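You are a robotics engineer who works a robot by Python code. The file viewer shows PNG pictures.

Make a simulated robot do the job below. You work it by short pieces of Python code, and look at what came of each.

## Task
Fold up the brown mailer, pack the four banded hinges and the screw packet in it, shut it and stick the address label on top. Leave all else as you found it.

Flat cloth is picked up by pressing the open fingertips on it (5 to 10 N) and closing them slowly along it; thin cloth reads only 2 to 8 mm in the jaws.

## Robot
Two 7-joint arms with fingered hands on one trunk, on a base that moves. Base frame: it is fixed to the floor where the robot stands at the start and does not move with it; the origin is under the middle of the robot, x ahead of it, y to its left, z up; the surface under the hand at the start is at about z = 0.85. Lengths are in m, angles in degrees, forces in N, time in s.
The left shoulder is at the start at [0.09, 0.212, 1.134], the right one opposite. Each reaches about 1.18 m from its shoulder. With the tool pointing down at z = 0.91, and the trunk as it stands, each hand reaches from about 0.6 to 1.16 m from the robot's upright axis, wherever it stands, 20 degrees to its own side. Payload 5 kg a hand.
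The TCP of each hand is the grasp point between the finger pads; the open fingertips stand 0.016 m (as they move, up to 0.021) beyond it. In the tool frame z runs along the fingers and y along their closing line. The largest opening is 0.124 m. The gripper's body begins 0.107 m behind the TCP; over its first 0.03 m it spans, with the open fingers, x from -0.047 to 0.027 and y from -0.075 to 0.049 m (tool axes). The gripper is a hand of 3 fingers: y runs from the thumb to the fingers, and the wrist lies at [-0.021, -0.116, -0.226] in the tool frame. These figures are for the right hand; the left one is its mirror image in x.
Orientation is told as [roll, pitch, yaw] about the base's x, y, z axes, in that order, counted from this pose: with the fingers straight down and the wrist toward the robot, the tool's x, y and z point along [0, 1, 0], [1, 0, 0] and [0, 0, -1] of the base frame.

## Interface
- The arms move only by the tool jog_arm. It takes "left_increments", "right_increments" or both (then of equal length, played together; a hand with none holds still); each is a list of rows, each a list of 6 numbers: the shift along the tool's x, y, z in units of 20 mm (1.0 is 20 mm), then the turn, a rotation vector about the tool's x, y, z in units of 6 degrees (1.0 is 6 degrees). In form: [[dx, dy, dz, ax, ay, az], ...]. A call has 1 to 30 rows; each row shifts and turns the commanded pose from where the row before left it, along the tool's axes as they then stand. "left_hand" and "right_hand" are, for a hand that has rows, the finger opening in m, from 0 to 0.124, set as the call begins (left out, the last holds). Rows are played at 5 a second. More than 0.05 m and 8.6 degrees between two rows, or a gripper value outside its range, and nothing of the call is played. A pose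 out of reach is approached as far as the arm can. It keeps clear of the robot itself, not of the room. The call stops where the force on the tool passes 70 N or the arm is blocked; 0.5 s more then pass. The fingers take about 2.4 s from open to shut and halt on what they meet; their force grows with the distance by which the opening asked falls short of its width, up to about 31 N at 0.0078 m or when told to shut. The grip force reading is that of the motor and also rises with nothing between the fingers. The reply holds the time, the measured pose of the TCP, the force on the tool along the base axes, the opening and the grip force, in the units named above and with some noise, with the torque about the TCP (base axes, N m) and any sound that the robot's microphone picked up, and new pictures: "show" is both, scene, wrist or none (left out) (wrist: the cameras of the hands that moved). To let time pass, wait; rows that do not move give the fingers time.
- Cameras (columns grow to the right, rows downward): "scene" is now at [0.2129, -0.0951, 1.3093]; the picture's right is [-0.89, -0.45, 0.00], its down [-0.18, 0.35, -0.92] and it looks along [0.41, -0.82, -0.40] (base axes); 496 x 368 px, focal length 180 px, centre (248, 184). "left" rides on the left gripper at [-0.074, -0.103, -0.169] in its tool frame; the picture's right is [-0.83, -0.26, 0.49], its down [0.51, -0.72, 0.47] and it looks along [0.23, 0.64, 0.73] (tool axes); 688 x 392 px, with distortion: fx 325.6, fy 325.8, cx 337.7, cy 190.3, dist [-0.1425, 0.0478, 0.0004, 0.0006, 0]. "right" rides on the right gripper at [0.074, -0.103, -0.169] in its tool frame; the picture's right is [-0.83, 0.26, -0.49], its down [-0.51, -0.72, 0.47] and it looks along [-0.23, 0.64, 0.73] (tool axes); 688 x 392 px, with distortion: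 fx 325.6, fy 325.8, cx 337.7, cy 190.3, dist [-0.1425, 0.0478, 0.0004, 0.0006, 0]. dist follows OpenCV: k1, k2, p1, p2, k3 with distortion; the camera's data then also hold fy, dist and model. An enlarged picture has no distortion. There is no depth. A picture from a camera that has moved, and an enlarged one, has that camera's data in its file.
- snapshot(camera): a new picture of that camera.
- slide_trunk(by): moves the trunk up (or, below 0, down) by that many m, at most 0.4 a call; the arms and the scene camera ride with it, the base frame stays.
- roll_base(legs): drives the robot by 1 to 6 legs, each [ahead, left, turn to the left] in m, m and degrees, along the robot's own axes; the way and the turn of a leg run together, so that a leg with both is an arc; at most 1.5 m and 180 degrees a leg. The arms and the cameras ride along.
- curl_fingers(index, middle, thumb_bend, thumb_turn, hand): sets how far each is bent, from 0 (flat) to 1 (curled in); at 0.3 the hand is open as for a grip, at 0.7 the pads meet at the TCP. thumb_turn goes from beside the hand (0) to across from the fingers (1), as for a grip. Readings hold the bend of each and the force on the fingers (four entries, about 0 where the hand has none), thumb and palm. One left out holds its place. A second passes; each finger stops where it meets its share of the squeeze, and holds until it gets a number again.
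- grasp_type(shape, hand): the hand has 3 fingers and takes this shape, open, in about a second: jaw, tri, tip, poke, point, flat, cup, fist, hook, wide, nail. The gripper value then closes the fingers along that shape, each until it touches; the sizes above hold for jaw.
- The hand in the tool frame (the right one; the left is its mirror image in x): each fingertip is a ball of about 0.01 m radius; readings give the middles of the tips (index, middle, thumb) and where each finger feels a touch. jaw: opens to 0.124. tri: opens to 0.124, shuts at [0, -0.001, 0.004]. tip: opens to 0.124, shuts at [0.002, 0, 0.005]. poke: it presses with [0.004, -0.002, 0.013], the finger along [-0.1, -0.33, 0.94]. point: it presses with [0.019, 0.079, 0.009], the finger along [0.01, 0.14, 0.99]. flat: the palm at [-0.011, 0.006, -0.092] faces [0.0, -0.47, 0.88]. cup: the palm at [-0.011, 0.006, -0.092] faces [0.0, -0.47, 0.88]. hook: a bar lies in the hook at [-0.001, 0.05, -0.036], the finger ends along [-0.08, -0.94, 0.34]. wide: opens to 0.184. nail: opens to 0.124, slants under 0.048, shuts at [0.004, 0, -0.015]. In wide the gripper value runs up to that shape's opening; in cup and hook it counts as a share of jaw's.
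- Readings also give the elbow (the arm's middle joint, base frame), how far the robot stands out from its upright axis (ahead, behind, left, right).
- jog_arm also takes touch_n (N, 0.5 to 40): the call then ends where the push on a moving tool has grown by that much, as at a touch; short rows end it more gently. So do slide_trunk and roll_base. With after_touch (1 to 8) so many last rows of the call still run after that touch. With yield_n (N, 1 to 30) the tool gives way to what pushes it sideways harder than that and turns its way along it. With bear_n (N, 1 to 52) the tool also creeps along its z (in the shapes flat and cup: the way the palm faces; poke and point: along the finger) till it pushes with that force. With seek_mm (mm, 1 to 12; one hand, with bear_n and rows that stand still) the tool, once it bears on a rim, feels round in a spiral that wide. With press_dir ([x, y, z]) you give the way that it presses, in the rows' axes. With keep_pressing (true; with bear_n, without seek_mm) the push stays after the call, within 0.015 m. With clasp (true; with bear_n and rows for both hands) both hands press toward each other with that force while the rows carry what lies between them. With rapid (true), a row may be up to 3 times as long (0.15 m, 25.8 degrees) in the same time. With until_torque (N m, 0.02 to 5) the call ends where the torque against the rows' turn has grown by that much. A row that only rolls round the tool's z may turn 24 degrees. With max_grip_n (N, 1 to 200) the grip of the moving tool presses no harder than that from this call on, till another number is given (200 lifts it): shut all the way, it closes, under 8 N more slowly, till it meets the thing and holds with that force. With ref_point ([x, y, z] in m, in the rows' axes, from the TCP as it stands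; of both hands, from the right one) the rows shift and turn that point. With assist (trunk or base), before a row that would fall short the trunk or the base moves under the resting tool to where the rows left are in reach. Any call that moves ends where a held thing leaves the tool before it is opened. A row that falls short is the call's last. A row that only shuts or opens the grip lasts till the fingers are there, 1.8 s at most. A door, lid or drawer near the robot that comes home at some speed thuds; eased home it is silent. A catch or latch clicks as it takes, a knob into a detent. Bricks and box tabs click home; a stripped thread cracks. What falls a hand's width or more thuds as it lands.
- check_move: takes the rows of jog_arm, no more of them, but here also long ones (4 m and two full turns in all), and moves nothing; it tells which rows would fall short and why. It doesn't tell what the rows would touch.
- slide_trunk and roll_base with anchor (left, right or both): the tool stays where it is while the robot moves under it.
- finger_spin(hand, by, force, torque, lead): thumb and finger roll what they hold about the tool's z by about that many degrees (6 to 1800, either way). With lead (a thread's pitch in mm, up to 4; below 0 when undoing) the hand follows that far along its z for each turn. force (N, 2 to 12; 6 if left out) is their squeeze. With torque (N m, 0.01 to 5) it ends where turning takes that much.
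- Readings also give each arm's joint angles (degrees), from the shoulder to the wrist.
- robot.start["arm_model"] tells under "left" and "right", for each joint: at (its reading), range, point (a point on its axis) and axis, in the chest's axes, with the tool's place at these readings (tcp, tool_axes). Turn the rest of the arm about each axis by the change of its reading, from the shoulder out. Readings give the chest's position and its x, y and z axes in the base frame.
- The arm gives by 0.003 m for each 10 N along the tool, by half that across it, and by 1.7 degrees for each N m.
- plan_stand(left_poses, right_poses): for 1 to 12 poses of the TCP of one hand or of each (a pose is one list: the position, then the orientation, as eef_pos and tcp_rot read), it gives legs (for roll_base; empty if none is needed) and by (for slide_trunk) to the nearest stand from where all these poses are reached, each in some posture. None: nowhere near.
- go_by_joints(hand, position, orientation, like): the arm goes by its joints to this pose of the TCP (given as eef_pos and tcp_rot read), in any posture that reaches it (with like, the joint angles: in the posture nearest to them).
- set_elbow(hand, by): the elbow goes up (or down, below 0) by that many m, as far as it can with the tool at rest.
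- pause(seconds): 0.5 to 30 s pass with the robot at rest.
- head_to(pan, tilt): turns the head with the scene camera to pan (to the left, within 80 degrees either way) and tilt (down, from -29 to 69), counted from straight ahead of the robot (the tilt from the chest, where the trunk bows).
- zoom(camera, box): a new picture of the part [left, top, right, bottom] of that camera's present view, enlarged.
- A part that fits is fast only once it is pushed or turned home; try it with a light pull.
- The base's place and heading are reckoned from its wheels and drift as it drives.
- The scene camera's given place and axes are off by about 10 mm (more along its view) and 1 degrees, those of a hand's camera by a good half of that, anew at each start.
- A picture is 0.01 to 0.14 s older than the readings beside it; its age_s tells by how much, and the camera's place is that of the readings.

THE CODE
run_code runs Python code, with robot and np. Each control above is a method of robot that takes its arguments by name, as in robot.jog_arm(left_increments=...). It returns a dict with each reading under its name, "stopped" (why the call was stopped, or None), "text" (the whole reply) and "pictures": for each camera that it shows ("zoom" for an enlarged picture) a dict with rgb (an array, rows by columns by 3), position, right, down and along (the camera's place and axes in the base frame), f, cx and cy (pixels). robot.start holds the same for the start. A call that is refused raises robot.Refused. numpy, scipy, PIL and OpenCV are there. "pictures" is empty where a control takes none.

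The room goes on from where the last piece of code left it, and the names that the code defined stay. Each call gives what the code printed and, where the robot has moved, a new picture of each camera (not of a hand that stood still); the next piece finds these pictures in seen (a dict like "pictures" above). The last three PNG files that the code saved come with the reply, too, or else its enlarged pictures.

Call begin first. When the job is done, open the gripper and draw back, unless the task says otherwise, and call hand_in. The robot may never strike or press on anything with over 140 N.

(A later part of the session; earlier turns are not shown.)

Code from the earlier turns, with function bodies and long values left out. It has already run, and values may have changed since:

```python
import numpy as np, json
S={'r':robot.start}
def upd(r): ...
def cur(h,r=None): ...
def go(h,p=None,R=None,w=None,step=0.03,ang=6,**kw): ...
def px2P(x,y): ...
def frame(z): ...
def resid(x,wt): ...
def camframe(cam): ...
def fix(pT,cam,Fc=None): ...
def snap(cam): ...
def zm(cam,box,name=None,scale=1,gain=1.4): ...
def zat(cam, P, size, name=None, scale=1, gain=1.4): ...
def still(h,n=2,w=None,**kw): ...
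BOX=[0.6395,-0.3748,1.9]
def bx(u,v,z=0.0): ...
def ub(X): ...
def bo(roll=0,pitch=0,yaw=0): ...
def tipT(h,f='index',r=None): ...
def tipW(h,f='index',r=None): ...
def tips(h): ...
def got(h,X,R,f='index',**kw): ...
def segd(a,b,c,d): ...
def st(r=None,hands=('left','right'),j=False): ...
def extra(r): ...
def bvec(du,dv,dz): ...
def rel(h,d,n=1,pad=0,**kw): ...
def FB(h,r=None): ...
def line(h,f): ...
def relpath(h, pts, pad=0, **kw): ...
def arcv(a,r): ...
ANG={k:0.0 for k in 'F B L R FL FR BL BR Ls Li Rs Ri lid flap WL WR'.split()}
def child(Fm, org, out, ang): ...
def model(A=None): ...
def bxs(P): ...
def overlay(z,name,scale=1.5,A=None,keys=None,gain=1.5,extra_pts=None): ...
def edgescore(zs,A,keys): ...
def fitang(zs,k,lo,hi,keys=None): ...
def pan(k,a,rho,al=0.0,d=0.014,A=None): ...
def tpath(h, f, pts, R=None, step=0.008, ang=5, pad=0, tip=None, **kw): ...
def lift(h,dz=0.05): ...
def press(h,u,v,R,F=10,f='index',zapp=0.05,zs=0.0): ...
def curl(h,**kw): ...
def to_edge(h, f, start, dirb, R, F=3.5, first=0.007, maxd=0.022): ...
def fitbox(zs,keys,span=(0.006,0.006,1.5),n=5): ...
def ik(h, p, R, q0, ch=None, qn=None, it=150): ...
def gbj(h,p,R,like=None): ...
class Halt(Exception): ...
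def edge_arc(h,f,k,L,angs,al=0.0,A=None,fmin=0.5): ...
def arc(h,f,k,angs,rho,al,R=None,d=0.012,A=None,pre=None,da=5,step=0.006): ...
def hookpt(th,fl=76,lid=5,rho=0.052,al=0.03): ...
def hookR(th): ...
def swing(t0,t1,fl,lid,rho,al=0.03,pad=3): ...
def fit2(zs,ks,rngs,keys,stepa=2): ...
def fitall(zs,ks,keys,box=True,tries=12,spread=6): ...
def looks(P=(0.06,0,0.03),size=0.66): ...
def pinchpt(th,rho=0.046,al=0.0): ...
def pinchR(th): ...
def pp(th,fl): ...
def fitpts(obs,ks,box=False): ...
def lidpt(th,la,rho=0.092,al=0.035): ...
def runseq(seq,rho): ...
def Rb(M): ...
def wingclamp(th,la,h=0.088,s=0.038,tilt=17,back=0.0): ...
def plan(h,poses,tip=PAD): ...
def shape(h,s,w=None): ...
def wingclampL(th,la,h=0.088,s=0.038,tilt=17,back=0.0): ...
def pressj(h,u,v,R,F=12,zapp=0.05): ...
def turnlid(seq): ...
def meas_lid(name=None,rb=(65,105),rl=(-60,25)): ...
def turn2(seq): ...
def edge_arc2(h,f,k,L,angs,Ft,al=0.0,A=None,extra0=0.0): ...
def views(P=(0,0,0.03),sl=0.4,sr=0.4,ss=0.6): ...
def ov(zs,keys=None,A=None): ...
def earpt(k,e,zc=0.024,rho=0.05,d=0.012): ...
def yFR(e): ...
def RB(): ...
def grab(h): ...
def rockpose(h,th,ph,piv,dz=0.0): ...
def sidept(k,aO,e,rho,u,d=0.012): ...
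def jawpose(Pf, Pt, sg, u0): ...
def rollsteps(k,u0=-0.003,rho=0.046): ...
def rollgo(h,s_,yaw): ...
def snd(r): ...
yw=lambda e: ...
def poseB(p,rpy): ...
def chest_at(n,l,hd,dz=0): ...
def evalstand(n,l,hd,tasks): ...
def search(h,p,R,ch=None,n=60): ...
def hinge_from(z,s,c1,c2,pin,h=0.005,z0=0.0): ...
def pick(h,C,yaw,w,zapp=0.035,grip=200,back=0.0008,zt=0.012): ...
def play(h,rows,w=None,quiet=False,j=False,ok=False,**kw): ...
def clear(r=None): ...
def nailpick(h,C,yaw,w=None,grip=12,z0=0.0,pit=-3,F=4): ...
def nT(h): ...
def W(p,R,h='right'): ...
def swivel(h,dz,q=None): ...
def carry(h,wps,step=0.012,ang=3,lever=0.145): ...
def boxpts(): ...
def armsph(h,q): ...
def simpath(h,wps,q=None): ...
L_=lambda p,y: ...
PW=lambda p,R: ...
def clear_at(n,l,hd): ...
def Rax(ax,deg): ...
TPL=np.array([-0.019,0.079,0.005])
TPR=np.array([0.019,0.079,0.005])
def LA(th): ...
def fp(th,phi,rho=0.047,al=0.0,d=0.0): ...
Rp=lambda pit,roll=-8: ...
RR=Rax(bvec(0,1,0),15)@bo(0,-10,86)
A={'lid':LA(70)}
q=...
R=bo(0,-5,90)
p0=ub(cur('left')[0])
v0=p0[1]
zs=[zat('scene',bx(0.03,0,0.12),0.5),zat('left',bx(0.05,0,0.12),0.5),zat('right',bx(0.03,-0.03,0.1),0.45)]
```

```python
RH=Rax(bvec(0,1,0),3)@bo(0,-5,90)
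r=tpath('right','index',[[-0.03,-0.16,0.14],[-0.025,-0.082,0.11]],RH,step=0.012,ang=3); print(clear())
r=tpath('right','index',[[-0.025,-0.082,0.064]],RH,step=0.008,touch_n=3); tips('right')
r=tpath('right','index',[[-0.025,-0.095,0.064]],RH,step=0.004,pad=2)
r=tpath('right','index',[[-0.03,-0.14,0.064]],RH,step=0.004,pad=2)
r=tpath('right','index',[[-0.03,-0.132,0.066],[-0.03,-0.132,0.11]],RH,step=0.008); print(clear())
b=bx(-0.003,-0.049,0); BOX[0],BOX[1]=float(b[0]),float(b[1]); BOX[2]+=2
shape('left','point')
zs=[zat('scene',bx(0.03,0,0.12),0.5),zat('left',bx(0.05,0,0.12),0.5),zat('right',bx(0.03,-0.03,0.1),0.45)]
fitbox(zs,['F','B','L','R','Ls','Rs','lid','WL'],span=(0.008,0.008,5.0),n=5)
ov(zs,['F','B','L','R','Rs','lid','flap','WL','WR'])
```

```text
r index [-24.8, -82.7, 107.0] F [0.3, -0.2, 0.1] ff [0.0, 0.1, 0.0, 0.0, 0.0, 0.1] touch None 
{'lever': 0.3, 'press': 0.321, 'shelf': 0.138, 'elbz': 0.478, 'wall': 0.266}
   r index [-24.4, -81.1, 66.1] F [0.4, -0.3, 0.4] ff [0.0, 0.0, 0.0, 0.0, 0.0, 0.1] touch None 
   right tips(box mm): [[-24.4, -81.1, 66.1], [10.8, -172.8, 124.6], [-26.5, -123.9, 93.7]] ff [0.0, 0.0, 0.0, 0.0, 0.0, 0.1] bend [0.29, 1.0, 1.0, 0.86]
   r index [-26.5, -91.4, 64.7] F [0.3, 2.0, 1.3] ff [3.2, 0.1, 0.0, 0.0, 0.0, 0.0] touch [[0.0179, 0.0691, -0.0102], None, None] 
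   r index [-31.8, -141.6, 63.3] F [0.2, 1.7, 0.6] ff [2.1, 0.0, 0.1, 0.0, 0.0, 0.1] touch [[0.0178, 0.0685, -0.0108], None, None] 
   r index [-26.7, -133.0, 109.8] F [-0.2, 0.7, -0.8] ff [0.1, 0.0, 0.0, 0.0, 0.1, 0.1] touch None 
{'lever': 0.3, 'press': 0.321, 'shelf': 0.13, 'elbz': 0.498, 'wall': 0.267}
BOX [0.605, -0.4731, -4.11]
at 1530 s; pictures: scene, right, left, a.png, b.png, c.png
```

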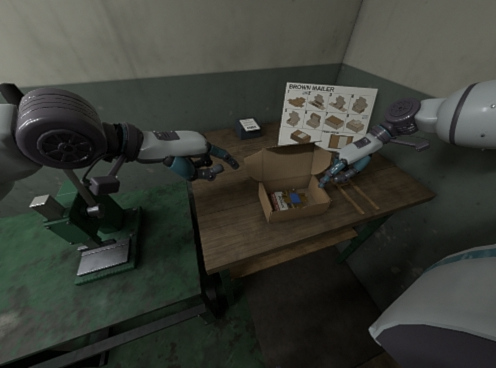

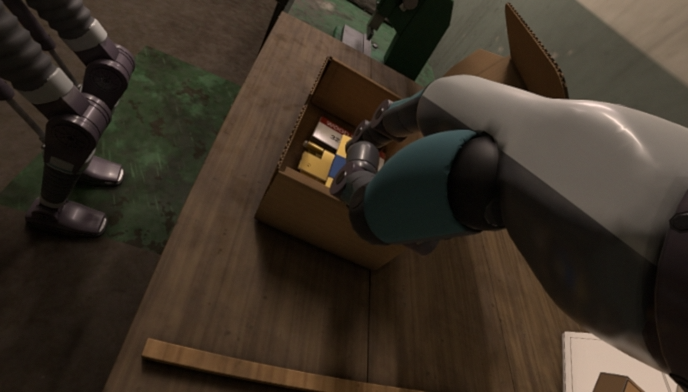

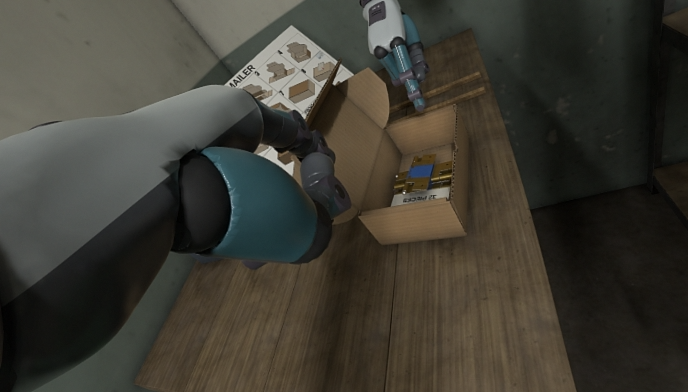

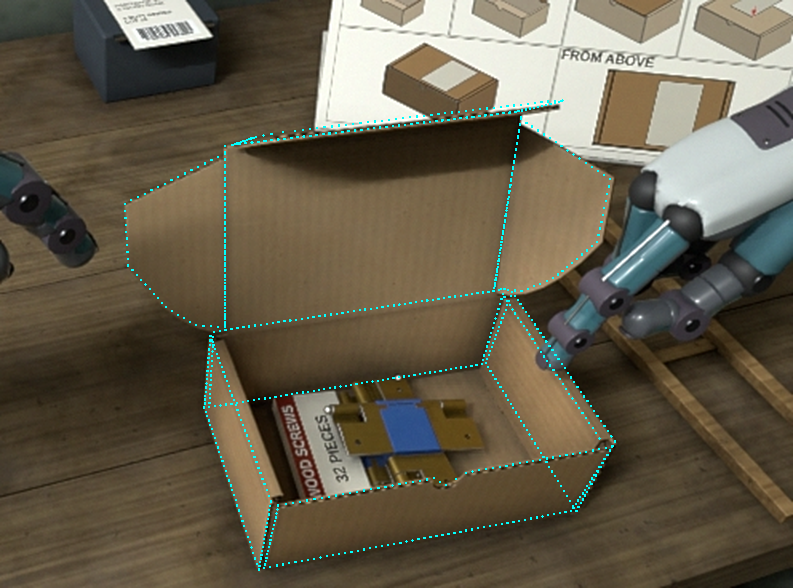

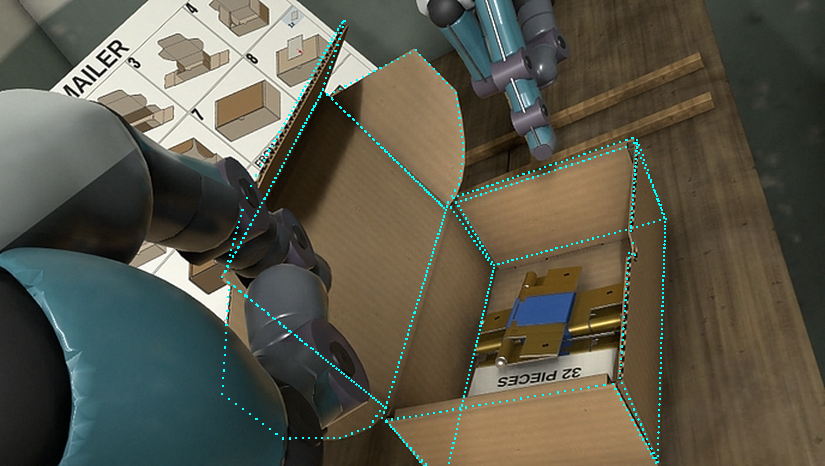

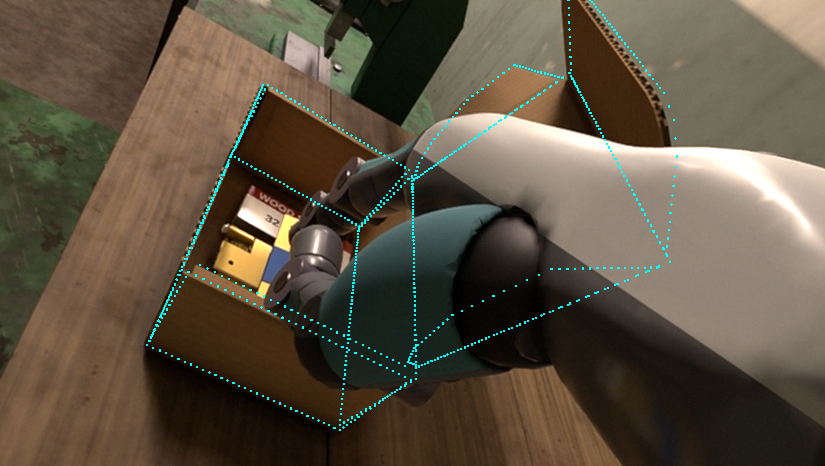

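```python
RH=Rax(bvec(0,1,0),3)@bo(0,-2,92)
r=press('right',-0.02,-0.1045,RH,F=14,zapp=0.03,zs=0.076); print(clear())
RL=Rax(bvec(0,1,0),24)@bo(0,-8,-85); print('finger dir',ub(bx(0,0,0)+RL@np.array([-0.01,0.14,0.99])).round(2)); tips('left')
q=simpath('left',[(bx(0.03,0.2,0.24)-RL@TPL,RL),(bx(0.125,0.15,0.23)-RL@TPL,RL),(bx(0.118,0.15,0.14)-RL@TPL,RL)]+[(bx(*pan('WL',a,0.05,-0.072))-RL@TPL,RL) for a in (0,95)])
```

```text
r index [-20.6, -104.7, 94.7] F [-0.2, 0.0, 1.4] ff [0.0, 0.1, 0.0, 0.0, 0.0, 0.0] touch None 
   r index [-21.8, -101.1, 82.9] F [0.2, -0.7, 7.5] ff [10.9, 0.0, 0.0, 0.0, 0.0, 0.0] touch [[0.0178, 0.0768, 0.006], None, None] 
{'lever': 0.302, 'press': 0.323, 'shelf': 0.138, 'elbz': 0.47, 'wall': 0.266}
finger dir [-0.38 -0.28 -0.88]
   left tips(box mm): [[-37.3, 211.3, 257.7], [-53.9, 316.3, 302.2], [-62.6, 252.1, 278.0]] ff [0.1, 0.1, 0.0, 0.0, 0.0, 0.1] bend [0.28, 1.0, 0.99, 0.87]
[ 0.66 -0.2   0.23] [112.  20. -84.  85. 129. -72. -33.] e0.000 el [0.46 0.26 1.23] box 0.222(8) lev 0.040 {'lever': 0.165, 'press': 0.243, 'elbz': 0.47}
[ 0.75 -0.25  0.22] [112.   6. -84.  62. 130. -78. -41.] e0.000 el [0.51 0.16 1.23] box 0.200(8) lev 0.052 {'lever': 0.178, 'press': 0.258, 'elbz': 0.47}
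[ 0.75 -0.25  0.13] [106.   7. -86.  62. 127. -74. -45.] e0.000 el [0.5  0.16 1.18] box 0.144(8) lev 0.048 {'lever': 0.174, 'press': 0.221, 'elbz': 0.445}
[ 0.73 -0.25  0.13] [106.   8. -86.  66. 127. -73. -43.] e0.000 el [0.5  0.17 1.18] box 0.137(8) lev 0.048 {'lever': 0.174, 'press': 0.218, 'elbz': 0.444}
[ 0.67 -0.29  0.15] [107.  11. -88.  79. 125. -66. -34.] e0.000 el [0.49 0.19 1.19] box 0.099(8) lev 0.073 {'lever': 0.198, 'press': 0.225, 'elbz': 0.452}
at 1535 s; pictures: scene, right
```

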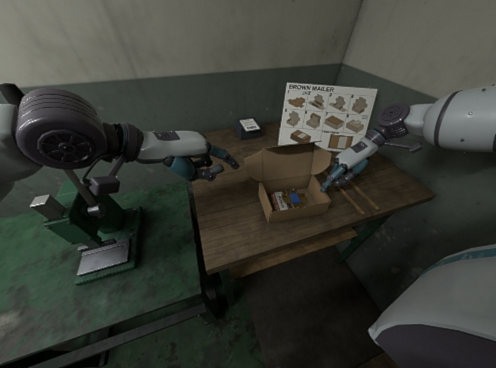

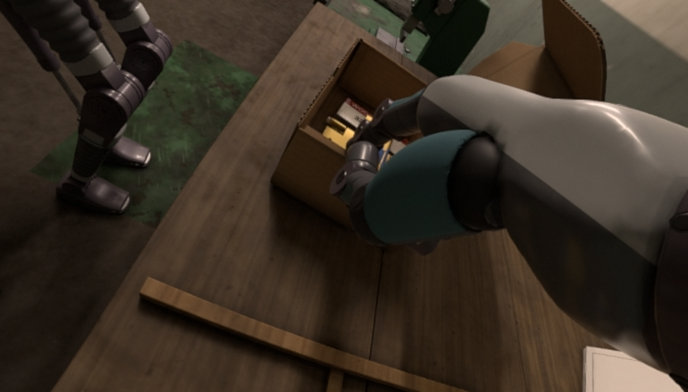

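```python
r=upd(robot.pause(seconds=1)); line('right','index')
q0=np.array(S['r']['left_joint angles'],float)
for dz in (0.08,-0.1,-0.2):
    try:
        q=swivel('left',dz,q0); q=q[0] if isinstance(q,tuple) else q
    except Exception as e: print(e); continue
    for pit in (-8,4):
        R=Rax(bvec(0,1,0),24)@bo(0,pit,-85); print(dz,pit)
        simpath('left',[(bx(0.03,0.16,0.25)-R@TPL,R),(bx(0.125,0.15,0.23)-R@TPL,R),(bx(0.118,0.15,0.14)-R@TPL,R),(bx(*pan('WL',95,0.05,-0.072))-R@TPL,R)],q)
```

```text
   r index [-21.9, -100.6, 82.3] F [-0.0, -1.5, 12.2] ff [12.9, 0.0, 0.1, 0.1, 0.1, 0.1] touch [[0.019, 0.0768, 0.0067], None, None] 
0.08 -8
[ 0.66 -0.24  0.24] [118.  17. -91.  84. 135. -67. -34.] e0.000 el [0.47 0.24 1.28] box 0.202(8) lev 0.064 {'lever': 0.187, 'press': 0.277, 'elbz': 0.471}
[ 0.75 -0.25  0.22] [116.   7. -91.  62. 136. -75. -44.] e0.000 el [0.51 0.16 1.26] box 0.200(8) lev 0.053 {'lever': 0.179, 'press': 0.274, 'elbz': 0.471}
[ 0.75 -0.25  0.13] [110.   7. -93.  62. 134. -71. -47.] e0.000 el [0.5  0.16 1.21] box 0.144(8) lev 0.048 {'lever': 0.174, 'press': 0.234, 'elbz': 0.47}
[ 0.67 -0.29  0.15] [112.  11. -94.  79. 132. -62. -37.] e0.000 el [0.49 0.19 1.23] box 0.099(8) lev 0.074 {'lever': 0.199, 'press': 0.244, 'elbz': 0.471}
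0.08 4
[ 0.67 -0.24  0.25] [123.  11. -94.  78. 134. -76. -33.] e0.000 el [0.49 0.19 1.32] box 0.206(8) lev 0.085 {'lever': 0.211, 'press': 0.323, 'elbz': 0.471}
[ 0.76 -0.25  0.23] [120.  -0. -95.  53. 135. -84. -44.] e0.000 el [0.52 0.1  1.29] box 0.209(8) lev 0.095 {'lever': 0.217, 'press': 0.327, 'elbz': 0.471}
[ 0.75 -0.25  0.14] [115.   0. -97.  55. 132. -79. -46.] e0.000 el [0.52 0.11 1.25] box 0.143(8) lev 0.089 {'lever': 0.209, 'press': 0.286, 'elbz': 0.471}
[ 0.68 -0.29  0.16] [117.   5. -98.  73. 131. -71. -35.] e0.000 el [0.51 0.14 1.27] box 0.102(8) lev 0.108 {'lever': 0.223, 'press': 0.291, 'elbz': 0.471}
-0.1 -8
[ 0.66 -0.24  0.24] [104.  15. -72.  84. 118. -78. -26.] e0.000 el [0.47 0.23 1.18] box 0.202(8) lev 0.060 {'lever': 0.185, 'press': 0.22, 'elbz': 0.436}
[ 0.75 -0.25  0.22] [106.   5. -72.  62. 118. -84. -37.] e0.000 el [0.5  0.15 1.19] box 0.200(8) lev 0.056 {'lever': 0.181, 'press': 0.235, 'elbz': 0.447}
[ 0.75 -0.25  0.13] [100.   6. -74.  62. 115. -80. -41.] e0.000 el [0.49 0.15 1.14] box 0.144(8) lev 0.053 {'lever': 0.178, 'press': 0.208, 'elbz': 0.4}
[ 0.67 -0.29  0.15] [ 99.  10. -76.  79. 113. -73. -29.] e0.000 el [0.48 0.18 1.13] box 0.099(8) lev 0.078 {'lever': 0.201, 'press': 0.205, 'elbz': 0.392}
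-0.1 4
[ 0.67 -0.24  0.25] [110.  10. -75.  78. 117. -87. -25.] e0.000 el [0.5  0.18 1.22] box 0.206(8) lev 0.079 {'lever': 0.204, 'press': 0.252, 'elbz': 0.471}
[ 0.76 -0.25  0.23] [111.  -1. -76.  53. 116. -92. -38.] e0.000 el [0.52 0.1  1.23] box 0.209(8) lev 0.095 {'lever': 0.215, 'press': 0.285, 'elbz': 0.471}
[ 0.75 -0.25  0.14] [106.  -0. -79.  55. 113. -88. -41.] e0.000 el [0.51 0.1  1.18] box 0.143(8) lev 0.090 {'lever': 0.208, 'press': 0.252, 'elbz': 0.443}
[ 0.68 -0.29  0.16] [105.   4. -79.  73. 112. -82. -28.] e0.000 el [0.5  0.14 1.18] box 0.102(8) lev 0.107 {'lever': 0.22, 'press': 0.236, 'elbz': 0.437}
-0.2 -8
[ 0.66 -0.24  0.24] [ 95.  11. -58.  84. 107. -88. -22.] e0.000 el [0.47 0.19 1.11] box 0.202(8) lev 0.067 {'lever': 0.192, 'press': 0.201, 'elbz': 0.373}
[ 0.75 -0.25  0.22] [ 99.   2. -59.  62. 106. -90. -34.] e0.000 el [0.5  0.12 1.14] box 0.200(8) lev 0.066 {'lever': 0.19, 'press': 0.226, 'elbz': 0.403}
[ 0.75 -0.25  0.13] [ 94.   3. -62.  62. 103. -87. -38.] e0.000 el [0.48 0.13 1.1 ] box 0.144(8) lev 0.065 {'lever': 0.188, 'press': 0.21, 'elbz': 0.356}
[ 0.67 -0.29  0.15] [ 91.   7. -63.  79. 102. -83. -26.] e0.000 el [0.47 0.15 1.07] box 0.099(8) lev 0.092 {'lever': 0.214, 'press': 0.209, 'elbz': 0.332}
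-0.2 4
[ 0.67 -0.24  0.25] [102.   7. -62.  78. 106. -96. -22.] e0.000 el [0.49 0.16 1.16] box 0.206(8) lev 0.086 {'lever': 0.209, 'press': 0.224, 'elbz': 0.421}
[ 0.76 -0.25  0.23] [106.  -3. -64.  53. 104. -98. -36.] e0.000 el [0.52 0.08 1.19] box 0.209(8) lev 0.103 {'lever': 0.221, 'press': 0.27, 'elbz': 0.453}
[ 0.75 -0.25  0.14] [100.  -2. -66.  55. 101. -94. -39.] e0.000 el [0.51 0.09 1.14] box 0.143(8) lev 0.099 {'lever': 0.216, 'press': 0.246, 'elbz': 0.403}
[ 0.68 -0.29  0.16] [ 97.   2. -67.  73. 101. -91. -26.] e0.000 el [0.49 0.12 1.12] box 0.102(8) lev 0.118 {'lever': 0.229, 'press': 0.226, 'elbz': 0.38}
at 1536 s; pictures: scene
```

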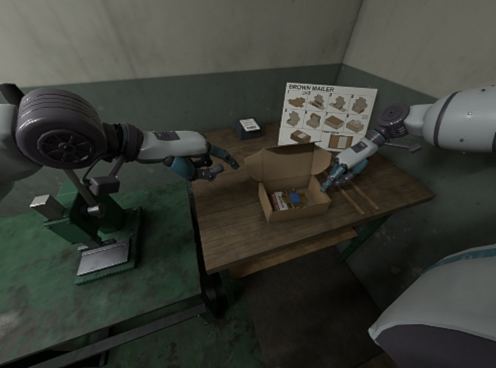

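```python
RL=Rax(bvec(0,1,0),24)@bo(0,-3,-85)
carry('left',[(bx(-0.01,0.175,0.25)-RL@TPL,RL),(bx(0.06,0.16,0.235)-RL@TPL,RL),(bx(0.125,0.155,0.22)-RL@TPL,RL)],step=0.015,ang=4,lever=0.16)
r=tpath('left','index',[[0.113,0.152,0.135]],RL,step=0.008,touch_n=3); print(clear()); line('right','index')
zs=[zat('scene',bx(0.05,0.05,0.12),0.5),zat('left',bx(0.07,0.08,0.12),0.45)]
ov(zs,['F','B','L','R','Rs','lid','flap','WL','WR'])
```

```text
[ 0.623 -0.219  0.247] 0.0003 0.0 None el [0.47 0.26 1.25] {'lever': 0.199, 'press': 0.268, 'shelf': 0.138, 'elbz': 0.472, 'wall': 0.266}
[ 0.694 -0.24   0.23 ] 0.0003 0.0 None el [0.49 0.19 1.25] {'lever': 0.185, 'press': 0.261, 'shelf': 0.139, 'elbz': 0.471, 'wall': 0.266}
[ 0.758 -0.246  0.217] 0.0003 0.0 None el [0.51 0.14 1.24] {'lever': 0.189, 'press': 0.272, 'shelf': 0.139, 'elbz': 0.471, 'wall': 0.266}
   l index [113.9, 152.5, 134.8] F [-0.4, 0.5, -0.2] ff [0.0, 0.0, 0.0, 0.0, 0.1, 0.0] touch None 
{'lever': 0.184, 'press': 0.231, 'shelf': 0.14, 'elbz': 0.45, 'wall': 0.266}
   r index [-21.5, -99.8, 61.4] F [0.9, 0.1, 0.5] ff [0.0, 0.1, 0.0, 0.0, 0.1, 0.1] touch None
at 1547 s; pictures: scene, right, left, a.png, b.png
```

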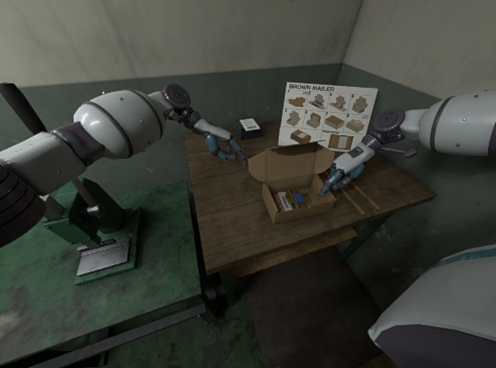

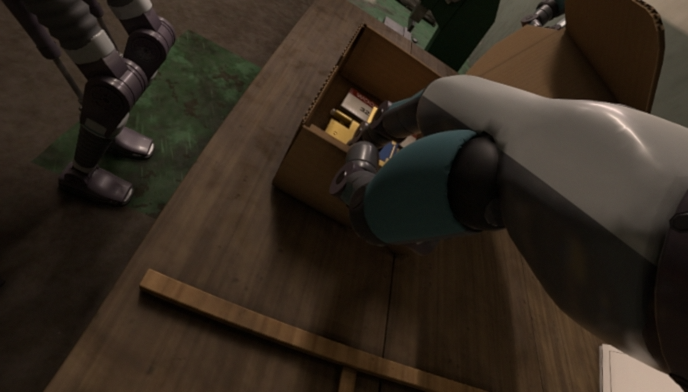

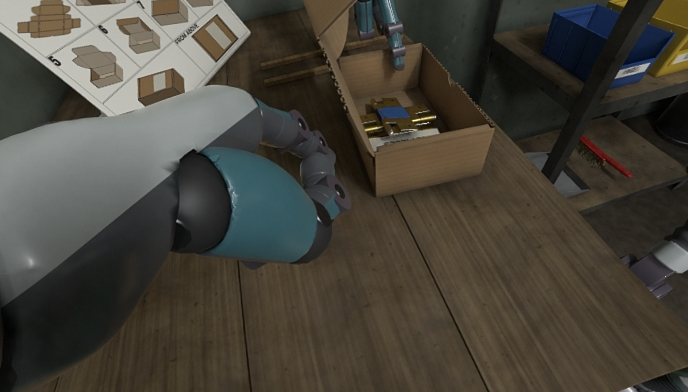

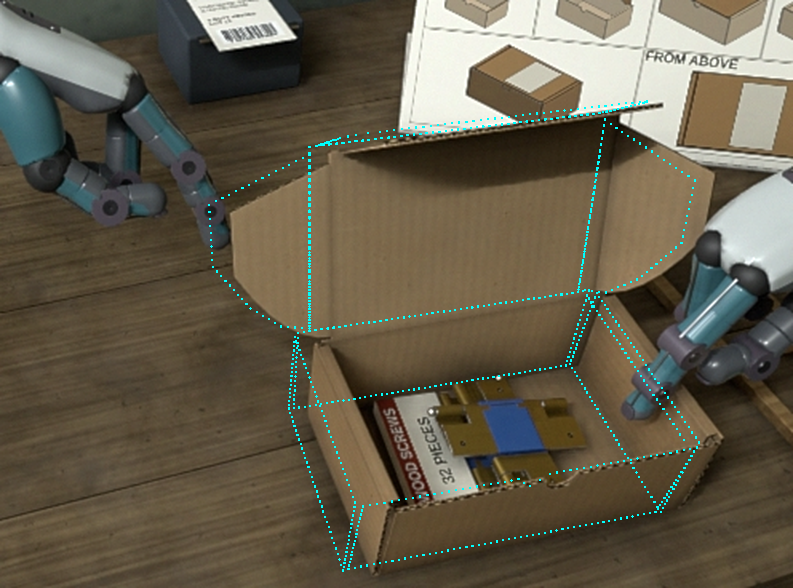

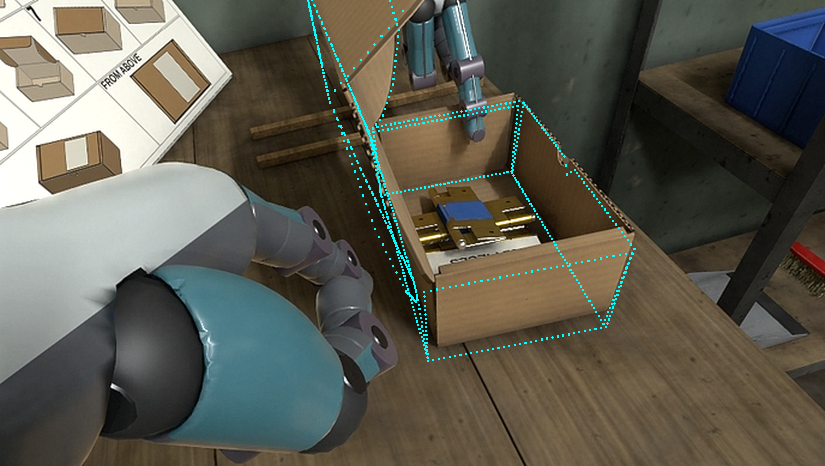

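```python
p=ub(tipW('right','index'))
r=tpath('right','index',[[p[0],p[1]+0.004,0.07],[p[0],p[1]+0.004,0.115]],RH,step=0.008)
r=tpath('right','index',[[-0.02,-0.2,0.125]],RH,step=0.012); print(clear())
b=bx(-0.002,-0.017,0); BOX[0],BOX[1]=float(b[0]),float(b[1]); BOX[2]+=0.5
zs=[zat('scene',bx(0.03,0,0.12),0.5),zat('left',bx(0.03,0,0.08),0.5),zat('right',bx(0.03,-0.03,0.1),0.45)]
fitbox(zs,['F','B','L','R','Ls','Rs','lid','WR'],span=(0.006,0.006,3.0),n=5)
ov(zs,['F','B','L','R','Rs','lid','flap','WL','WR']); st(j=True); tips('right')
```

```text
r index [-22.0, -94.4, 116.7] F [0.4, 0.9, -0.2] ff [0.0, 0.0, 0.0, 0.1, 0.0, 0.1] touch None 
   r index [-20.4, -201.6, 124.5] F [0.4, -0.1, 0.1] ff [0.1, 0.1, 0.0, 0.1, 0.0, 0.1] touch None 
{'lever': 0.184, 'press': 0.231, 'shelf': 0.129, 'elbz': 0.45, 'wall': 0.223}
BOX [0.5999, -0.4864, -2.12]
t=1550.8
  l p=[0.7436, -0.2518, 0.9755] rpy=[-23.9, -0.5, -88.4] F=[-0.6, -0.0, -0.2] w=0.0003 gf=0.1 el=[0.5, 0.14, 1.19] j=[107.0, 5.0, -86.0, 62.0, 124.0, -77.0, -43.0] ff=[0.0, 0.1, 0.0, 0.0, 0.0, 0.0]
  r p=[0.5853, -0.7513, 0.9702] rpy=[3.3, -2.1, 87.6] F=[0.4, -0.1, 0.1] w=0.0000 gf=0.1 el=[0.2, -0.85, 1.35] j=[63.0, 106.0, -60.0, 92.0, 144.0, -74.0, -100.0] ff=[0.1, 0.1, 0.0, 0.1, 0.0, 0.1]
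  clear {'lever': 0.184, 'press': 0.231, 'shelf': 0.129, 'elbz': 0.45, 'wall': 0.223}
   right tips(box mm): [[-22.8, -187.3, 124.5], [12.6, -276.9, 188.6], [-25.0, -229.8, 155.3]] ff [0.1, 0.1, 0.0, 0.1, 0.0, 0.1] bend [0.28, 1.0, 1.0, 0.86]
at 1551 s; pictures: scene, right, a.png, b.png, c.png
```

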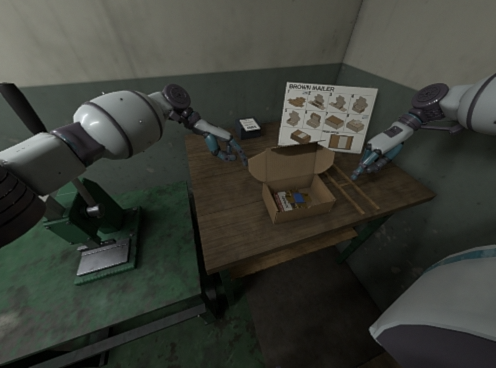

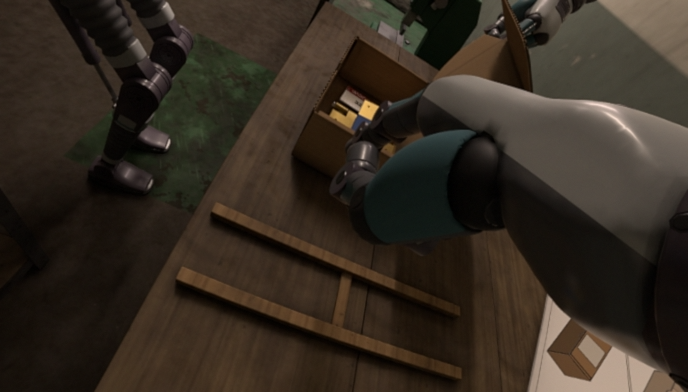

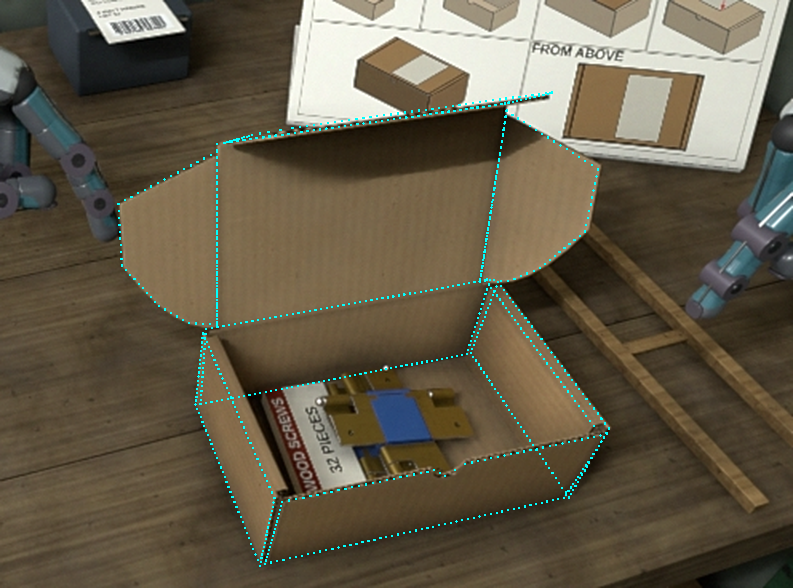

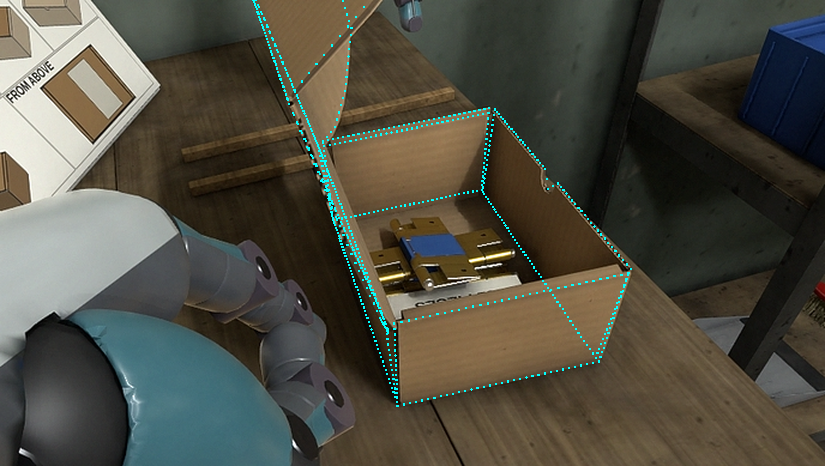

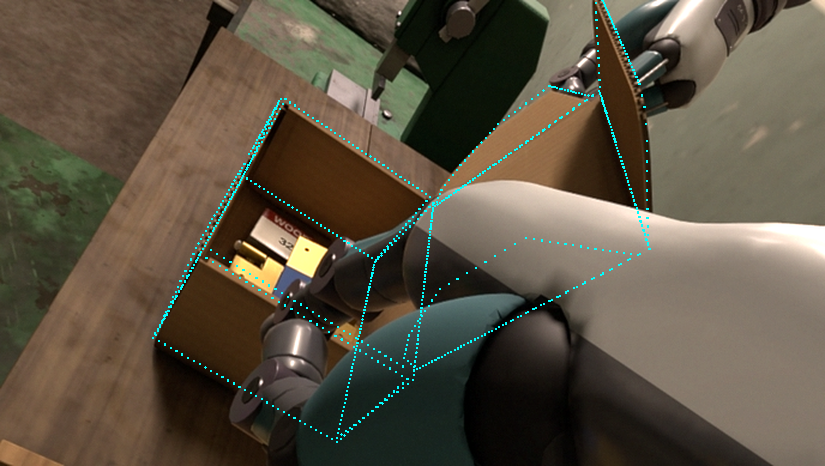

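```python
shape('right','jaw',0.04)
RJ=bo(0,0,90)
carry('right',[(bx(-0.018,-0.16,0.125),RJ),(bx(-0.018,-0.1045,0.115),RJ)],step=0.012)
r=go('right',bx(-0.018,-0.1045,0.058),RJ,step=0.008,touch_n=3); tips('right')
r=still('right',4,0.018,max_grip_n=25); r=still('right',6,0.0,max_grip_n=25); st(r,['right'],j=True); tips('right'); line('left','index')
zs=[zat('scene',bx(0.03,0,0.12),0.5),zat('left',bx(0.03,0,0.08),0.5)]
ov(zs,['F','B','L','R','Rs','lid','flap','WL','WR'])
```

```text
[ 0.577 -0.644  0.126] 0.0404 0.0 None el [ 0.19 -0.85  1.36] {'lever': 0.184, 'press': 0.231, 'shelf': 0.123, 'elbz': 0.45, 'wall': 0.268}
[ 0.58  -0.59   0.112] 0.0404 0.0 None el [ 0.21 -0.85  1.34] {'lever': 0.184, 'press': 0.231, 'shelf': 0.132, 'elbz': 0.45, 'wall': 0.267}
t=1563.2
  r p=[0.5754, -0.5919, 0.907] rpy=[0.0, 0.0, 88.1] F=[-1.1, -0.4, -0.1] w=0.0404 gf=0.1
   right tips(box mm): [[-30.3, -76.4, 52.9], [-5.1, -75.7, 52.5], [-20.4, -136.0, 54.0]] ff [0.0, 0.1, 0.0, 0.0, 0.1, 0.0] bend [0.57, 0.57, 0.57, 1.0]
t=1566.7
  r p=[0.5758, -0.5917, 0.9071] rpy=[0.0, -0.1, 87.4] F=[1.5, -0.1, -0.5] w=0.0021 gf=25.2 el=[0.22, -0.85, 1.33] j=[60.0, 102.0, -59.0, 112.0, 133.0, -52.0, -85.0] ff=[19.1, 7.0, 0.0, 0.1, 26.0, 0.1]
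  clear {'lever': 0.185, 'press': 0.231, 'shelf': 0.138, 'elbz': 0.45, 'wall': 0.266}
   right tips(box mm): [[-32.4, -96.7, 52.5], [-4.3, -95.6, 52.8], [-21.3, -120.4, 54.3]] ff [19.1, 7.0, 0.0, 0.1, 26.0, 0.1] bend [0.69, 0.7, 0.68, 1.0]
   l index [122.7, 161.1, 133.8] F [-0.2, 0.0, -0.1] ff [0.1, 0.0, 0.0, 0.0, 0.0, 0.1] touch None
at 1567 s; pictures: scene, right, a.png, b.png
```

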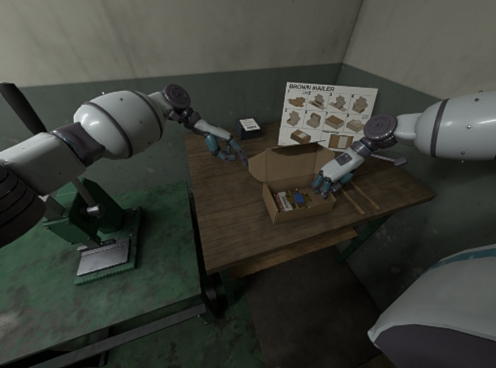

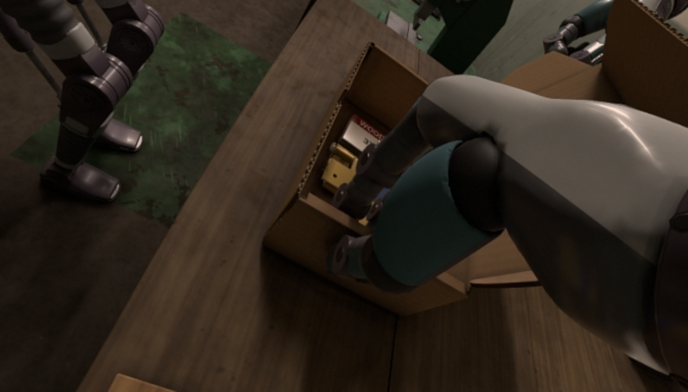

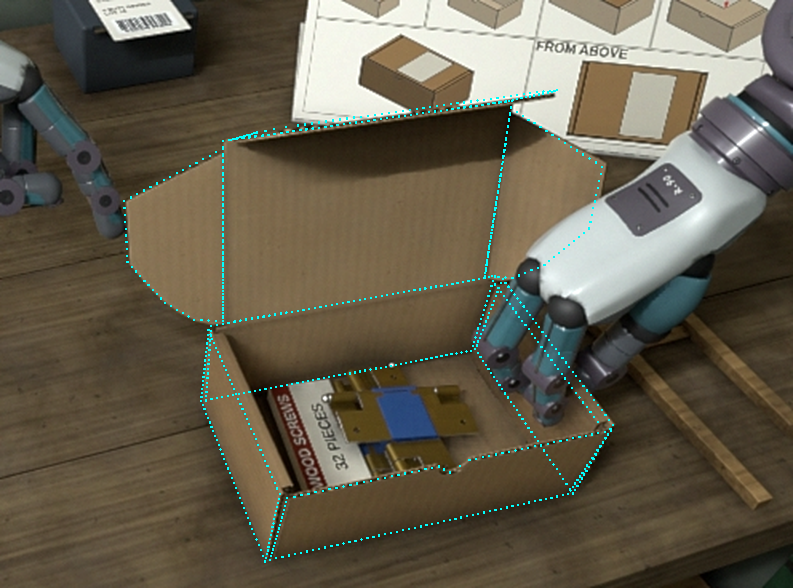

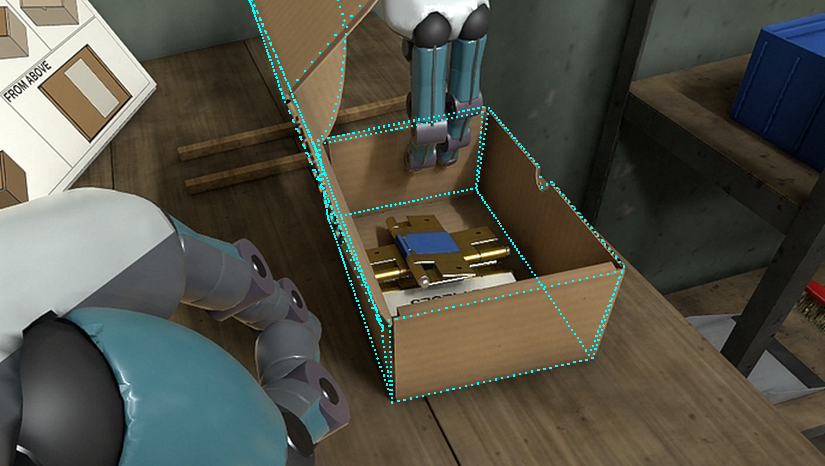

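```python
r=still('right',4,0.0,max_grip_n=16); r=rel('right',[0,0,-0.002],n=2,pad=3); print(r['right_grip_width'],FB('right'))
def wpt(k,a,th,rho,al,d=0.011): return pan(k,a,rho,al if k=='WR' else -al,d,{'lid':LA(th)})
r=tpath('left','index',[[0.112,0.15,0.134],wpt('WL',0,75,0.053,0.066)],RL,step=0.005,pad=2)
for seg in (((8,79),(16,83),(25,86)),((35,87),(45,87),(55,87)),((65,86),(75,85),(85,84),(92,83))):
    r=tpath('left','index',[wpt('WL',a,th,0.053,0.066) for a,th in seg],RL,step=0.005,pad=3); print('     right',FB('right').round(1),clear())
zs=[zat('scene',bx(0.03,0,0.12),0.5),zat('left',bx(0.03,0,0.1),0.5)]
ov(zs,['F','B','L','R','Rs','lid','flap','WL','WR'],{'lid':LA(83),'WL':92})
```

```text
t=1568.8
  r p=[0.5751, -0.5919, 0.907] rpy=[0.1, -0.1, 87.5] F=[0.5, -0.4, 2.3] w=0.0026 gf=15.9
0.0026 [ 0.43863692 -0.06998326  2.46      ]
   l index [97.3, 151.8, 135.1] F [-0.2, -0.3, 0.1] ff [0.1, 0.0, 0.0, 0.0, 0.0, 0.1] touch None 
   l index [66.1, 149.8, 141.8] F [1.2, 0.7, -0.1] ff [1.1, 0.0, 0.0, 0.0, 0.0, 0.0] touch [[-0.0248, 0.0854, 0.0084], None, None] 
     right [-0.2 -0.7  3.2] {'lever': 0.189, 'press': 0.222, 'shelf': 0.138, 'elbz': 0.45, 'wall': 0.266}
   l index [42.4, 136.2, 143.4] F [1.3, 0.8, 0.0] ff [1.3, 0.0, 0.0, 0.0, 0.0, 0.1] touch [[-0.0247, 0.0847, 0.0075], None, None] 
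     right [-0.3 -1.1  3.2] {'lever': 0.198, 'press': 0.224, 'shelf': 0.138, 'elbz': 0.453, 'wall': 0.266}
   l index [25.5, 110.4, 147.3] F [1.6, 3.9, -0.3] ff [5.4, 0.0, 0.1, 0.0, 0.0, 0.0] touch [[-0.025, 0.0826, 0.0081], None, None] 
     right [-2.5 -1.5  2.5] {'lever': 0.213, 'press': 0.232, 'shelf': 0.138, 'elbz': 0.452, 'wall': 0.266}
at 1578 s; pictures: scene, left, a.png, b.png
```

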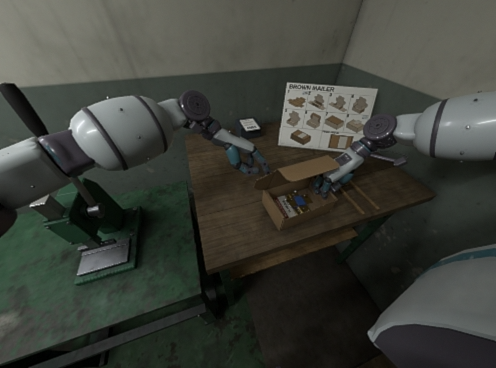

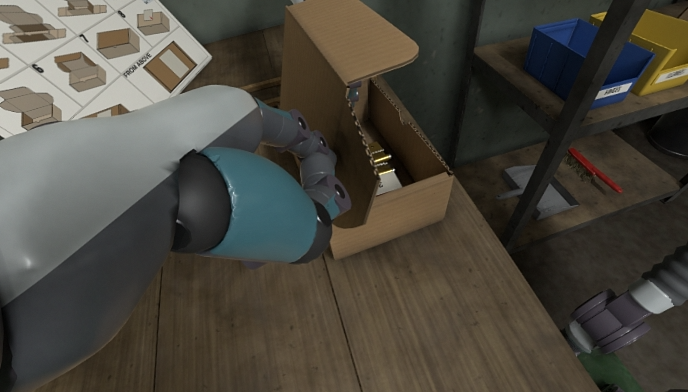

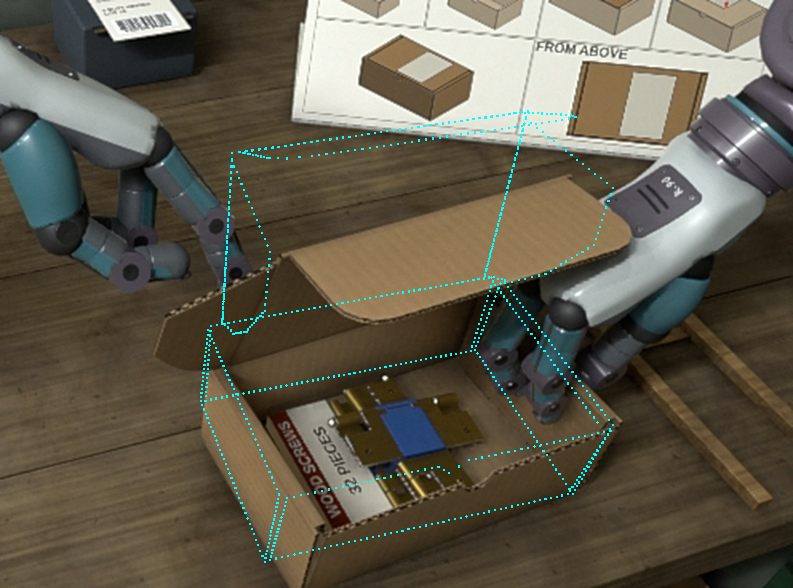

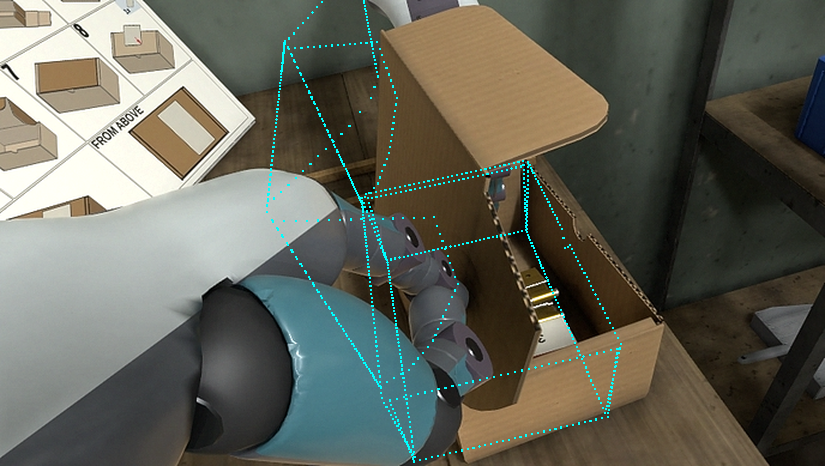

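```python
r=tpath('left','index',[[0.035,0.135,0.146],[0.07,0.155,0.142],[0.10,0.175,0.14]],RL,step=0.006,pad=3); print(FB('right').round(1),clear()); tips('right')
old=list(BOX)
piv=bx(-0.02,-0.105,0); BOX[2]+=7; d=piv-bx(-0.02,-0.105,0); BOX[0]+=float(d[0]); BOX[1]+=float(d[1])
zs=[zat('scene',bx(0.03,0,0.12),0.5),zat('left',bx(0.03,0,0.1),0.55)]
fitbox(zs,['F','B','L','Ls','Rs'],span=(0.008,0.008,4.0),n=5)
fitang(zs,'lid',-15,25,['lid']); fitang(zs,'flap',50,80); fitang(zs,'WL',-5,50)
ov(zs,['F','B','L','R','Rs','lid','flap','WL','WR'])
```

```text
l index [102.3, 169.4, 139.6] F [0.1, 0.3, 0.1] ff [0.0, 0.0, 0.1, 0.0, 0.1, 0.0] touch None 
[-0.3 -0.3  3. ] {'lever': 0.177, 'press': 0.221, 'shelf': 0.139, 'elbz': 0.446, 'wall': 0.267}
   right tips(box mm): [[-29.0, -96.9, 54.0], [-5.6, -92.9, 53.7], [-20.7, -120.4, 54.8]] ff [10.4, 7.0, 0.0, 0.1, 17.8, 0.0] bend [0.7, 0.68, 0.68, 1.0]
BOX [0.5842, -0.4824, 6.26]
lid 12.0
flap 63.0
WL 6.0
at 1583 s; pictures: scene, left, a.png, b.png
```

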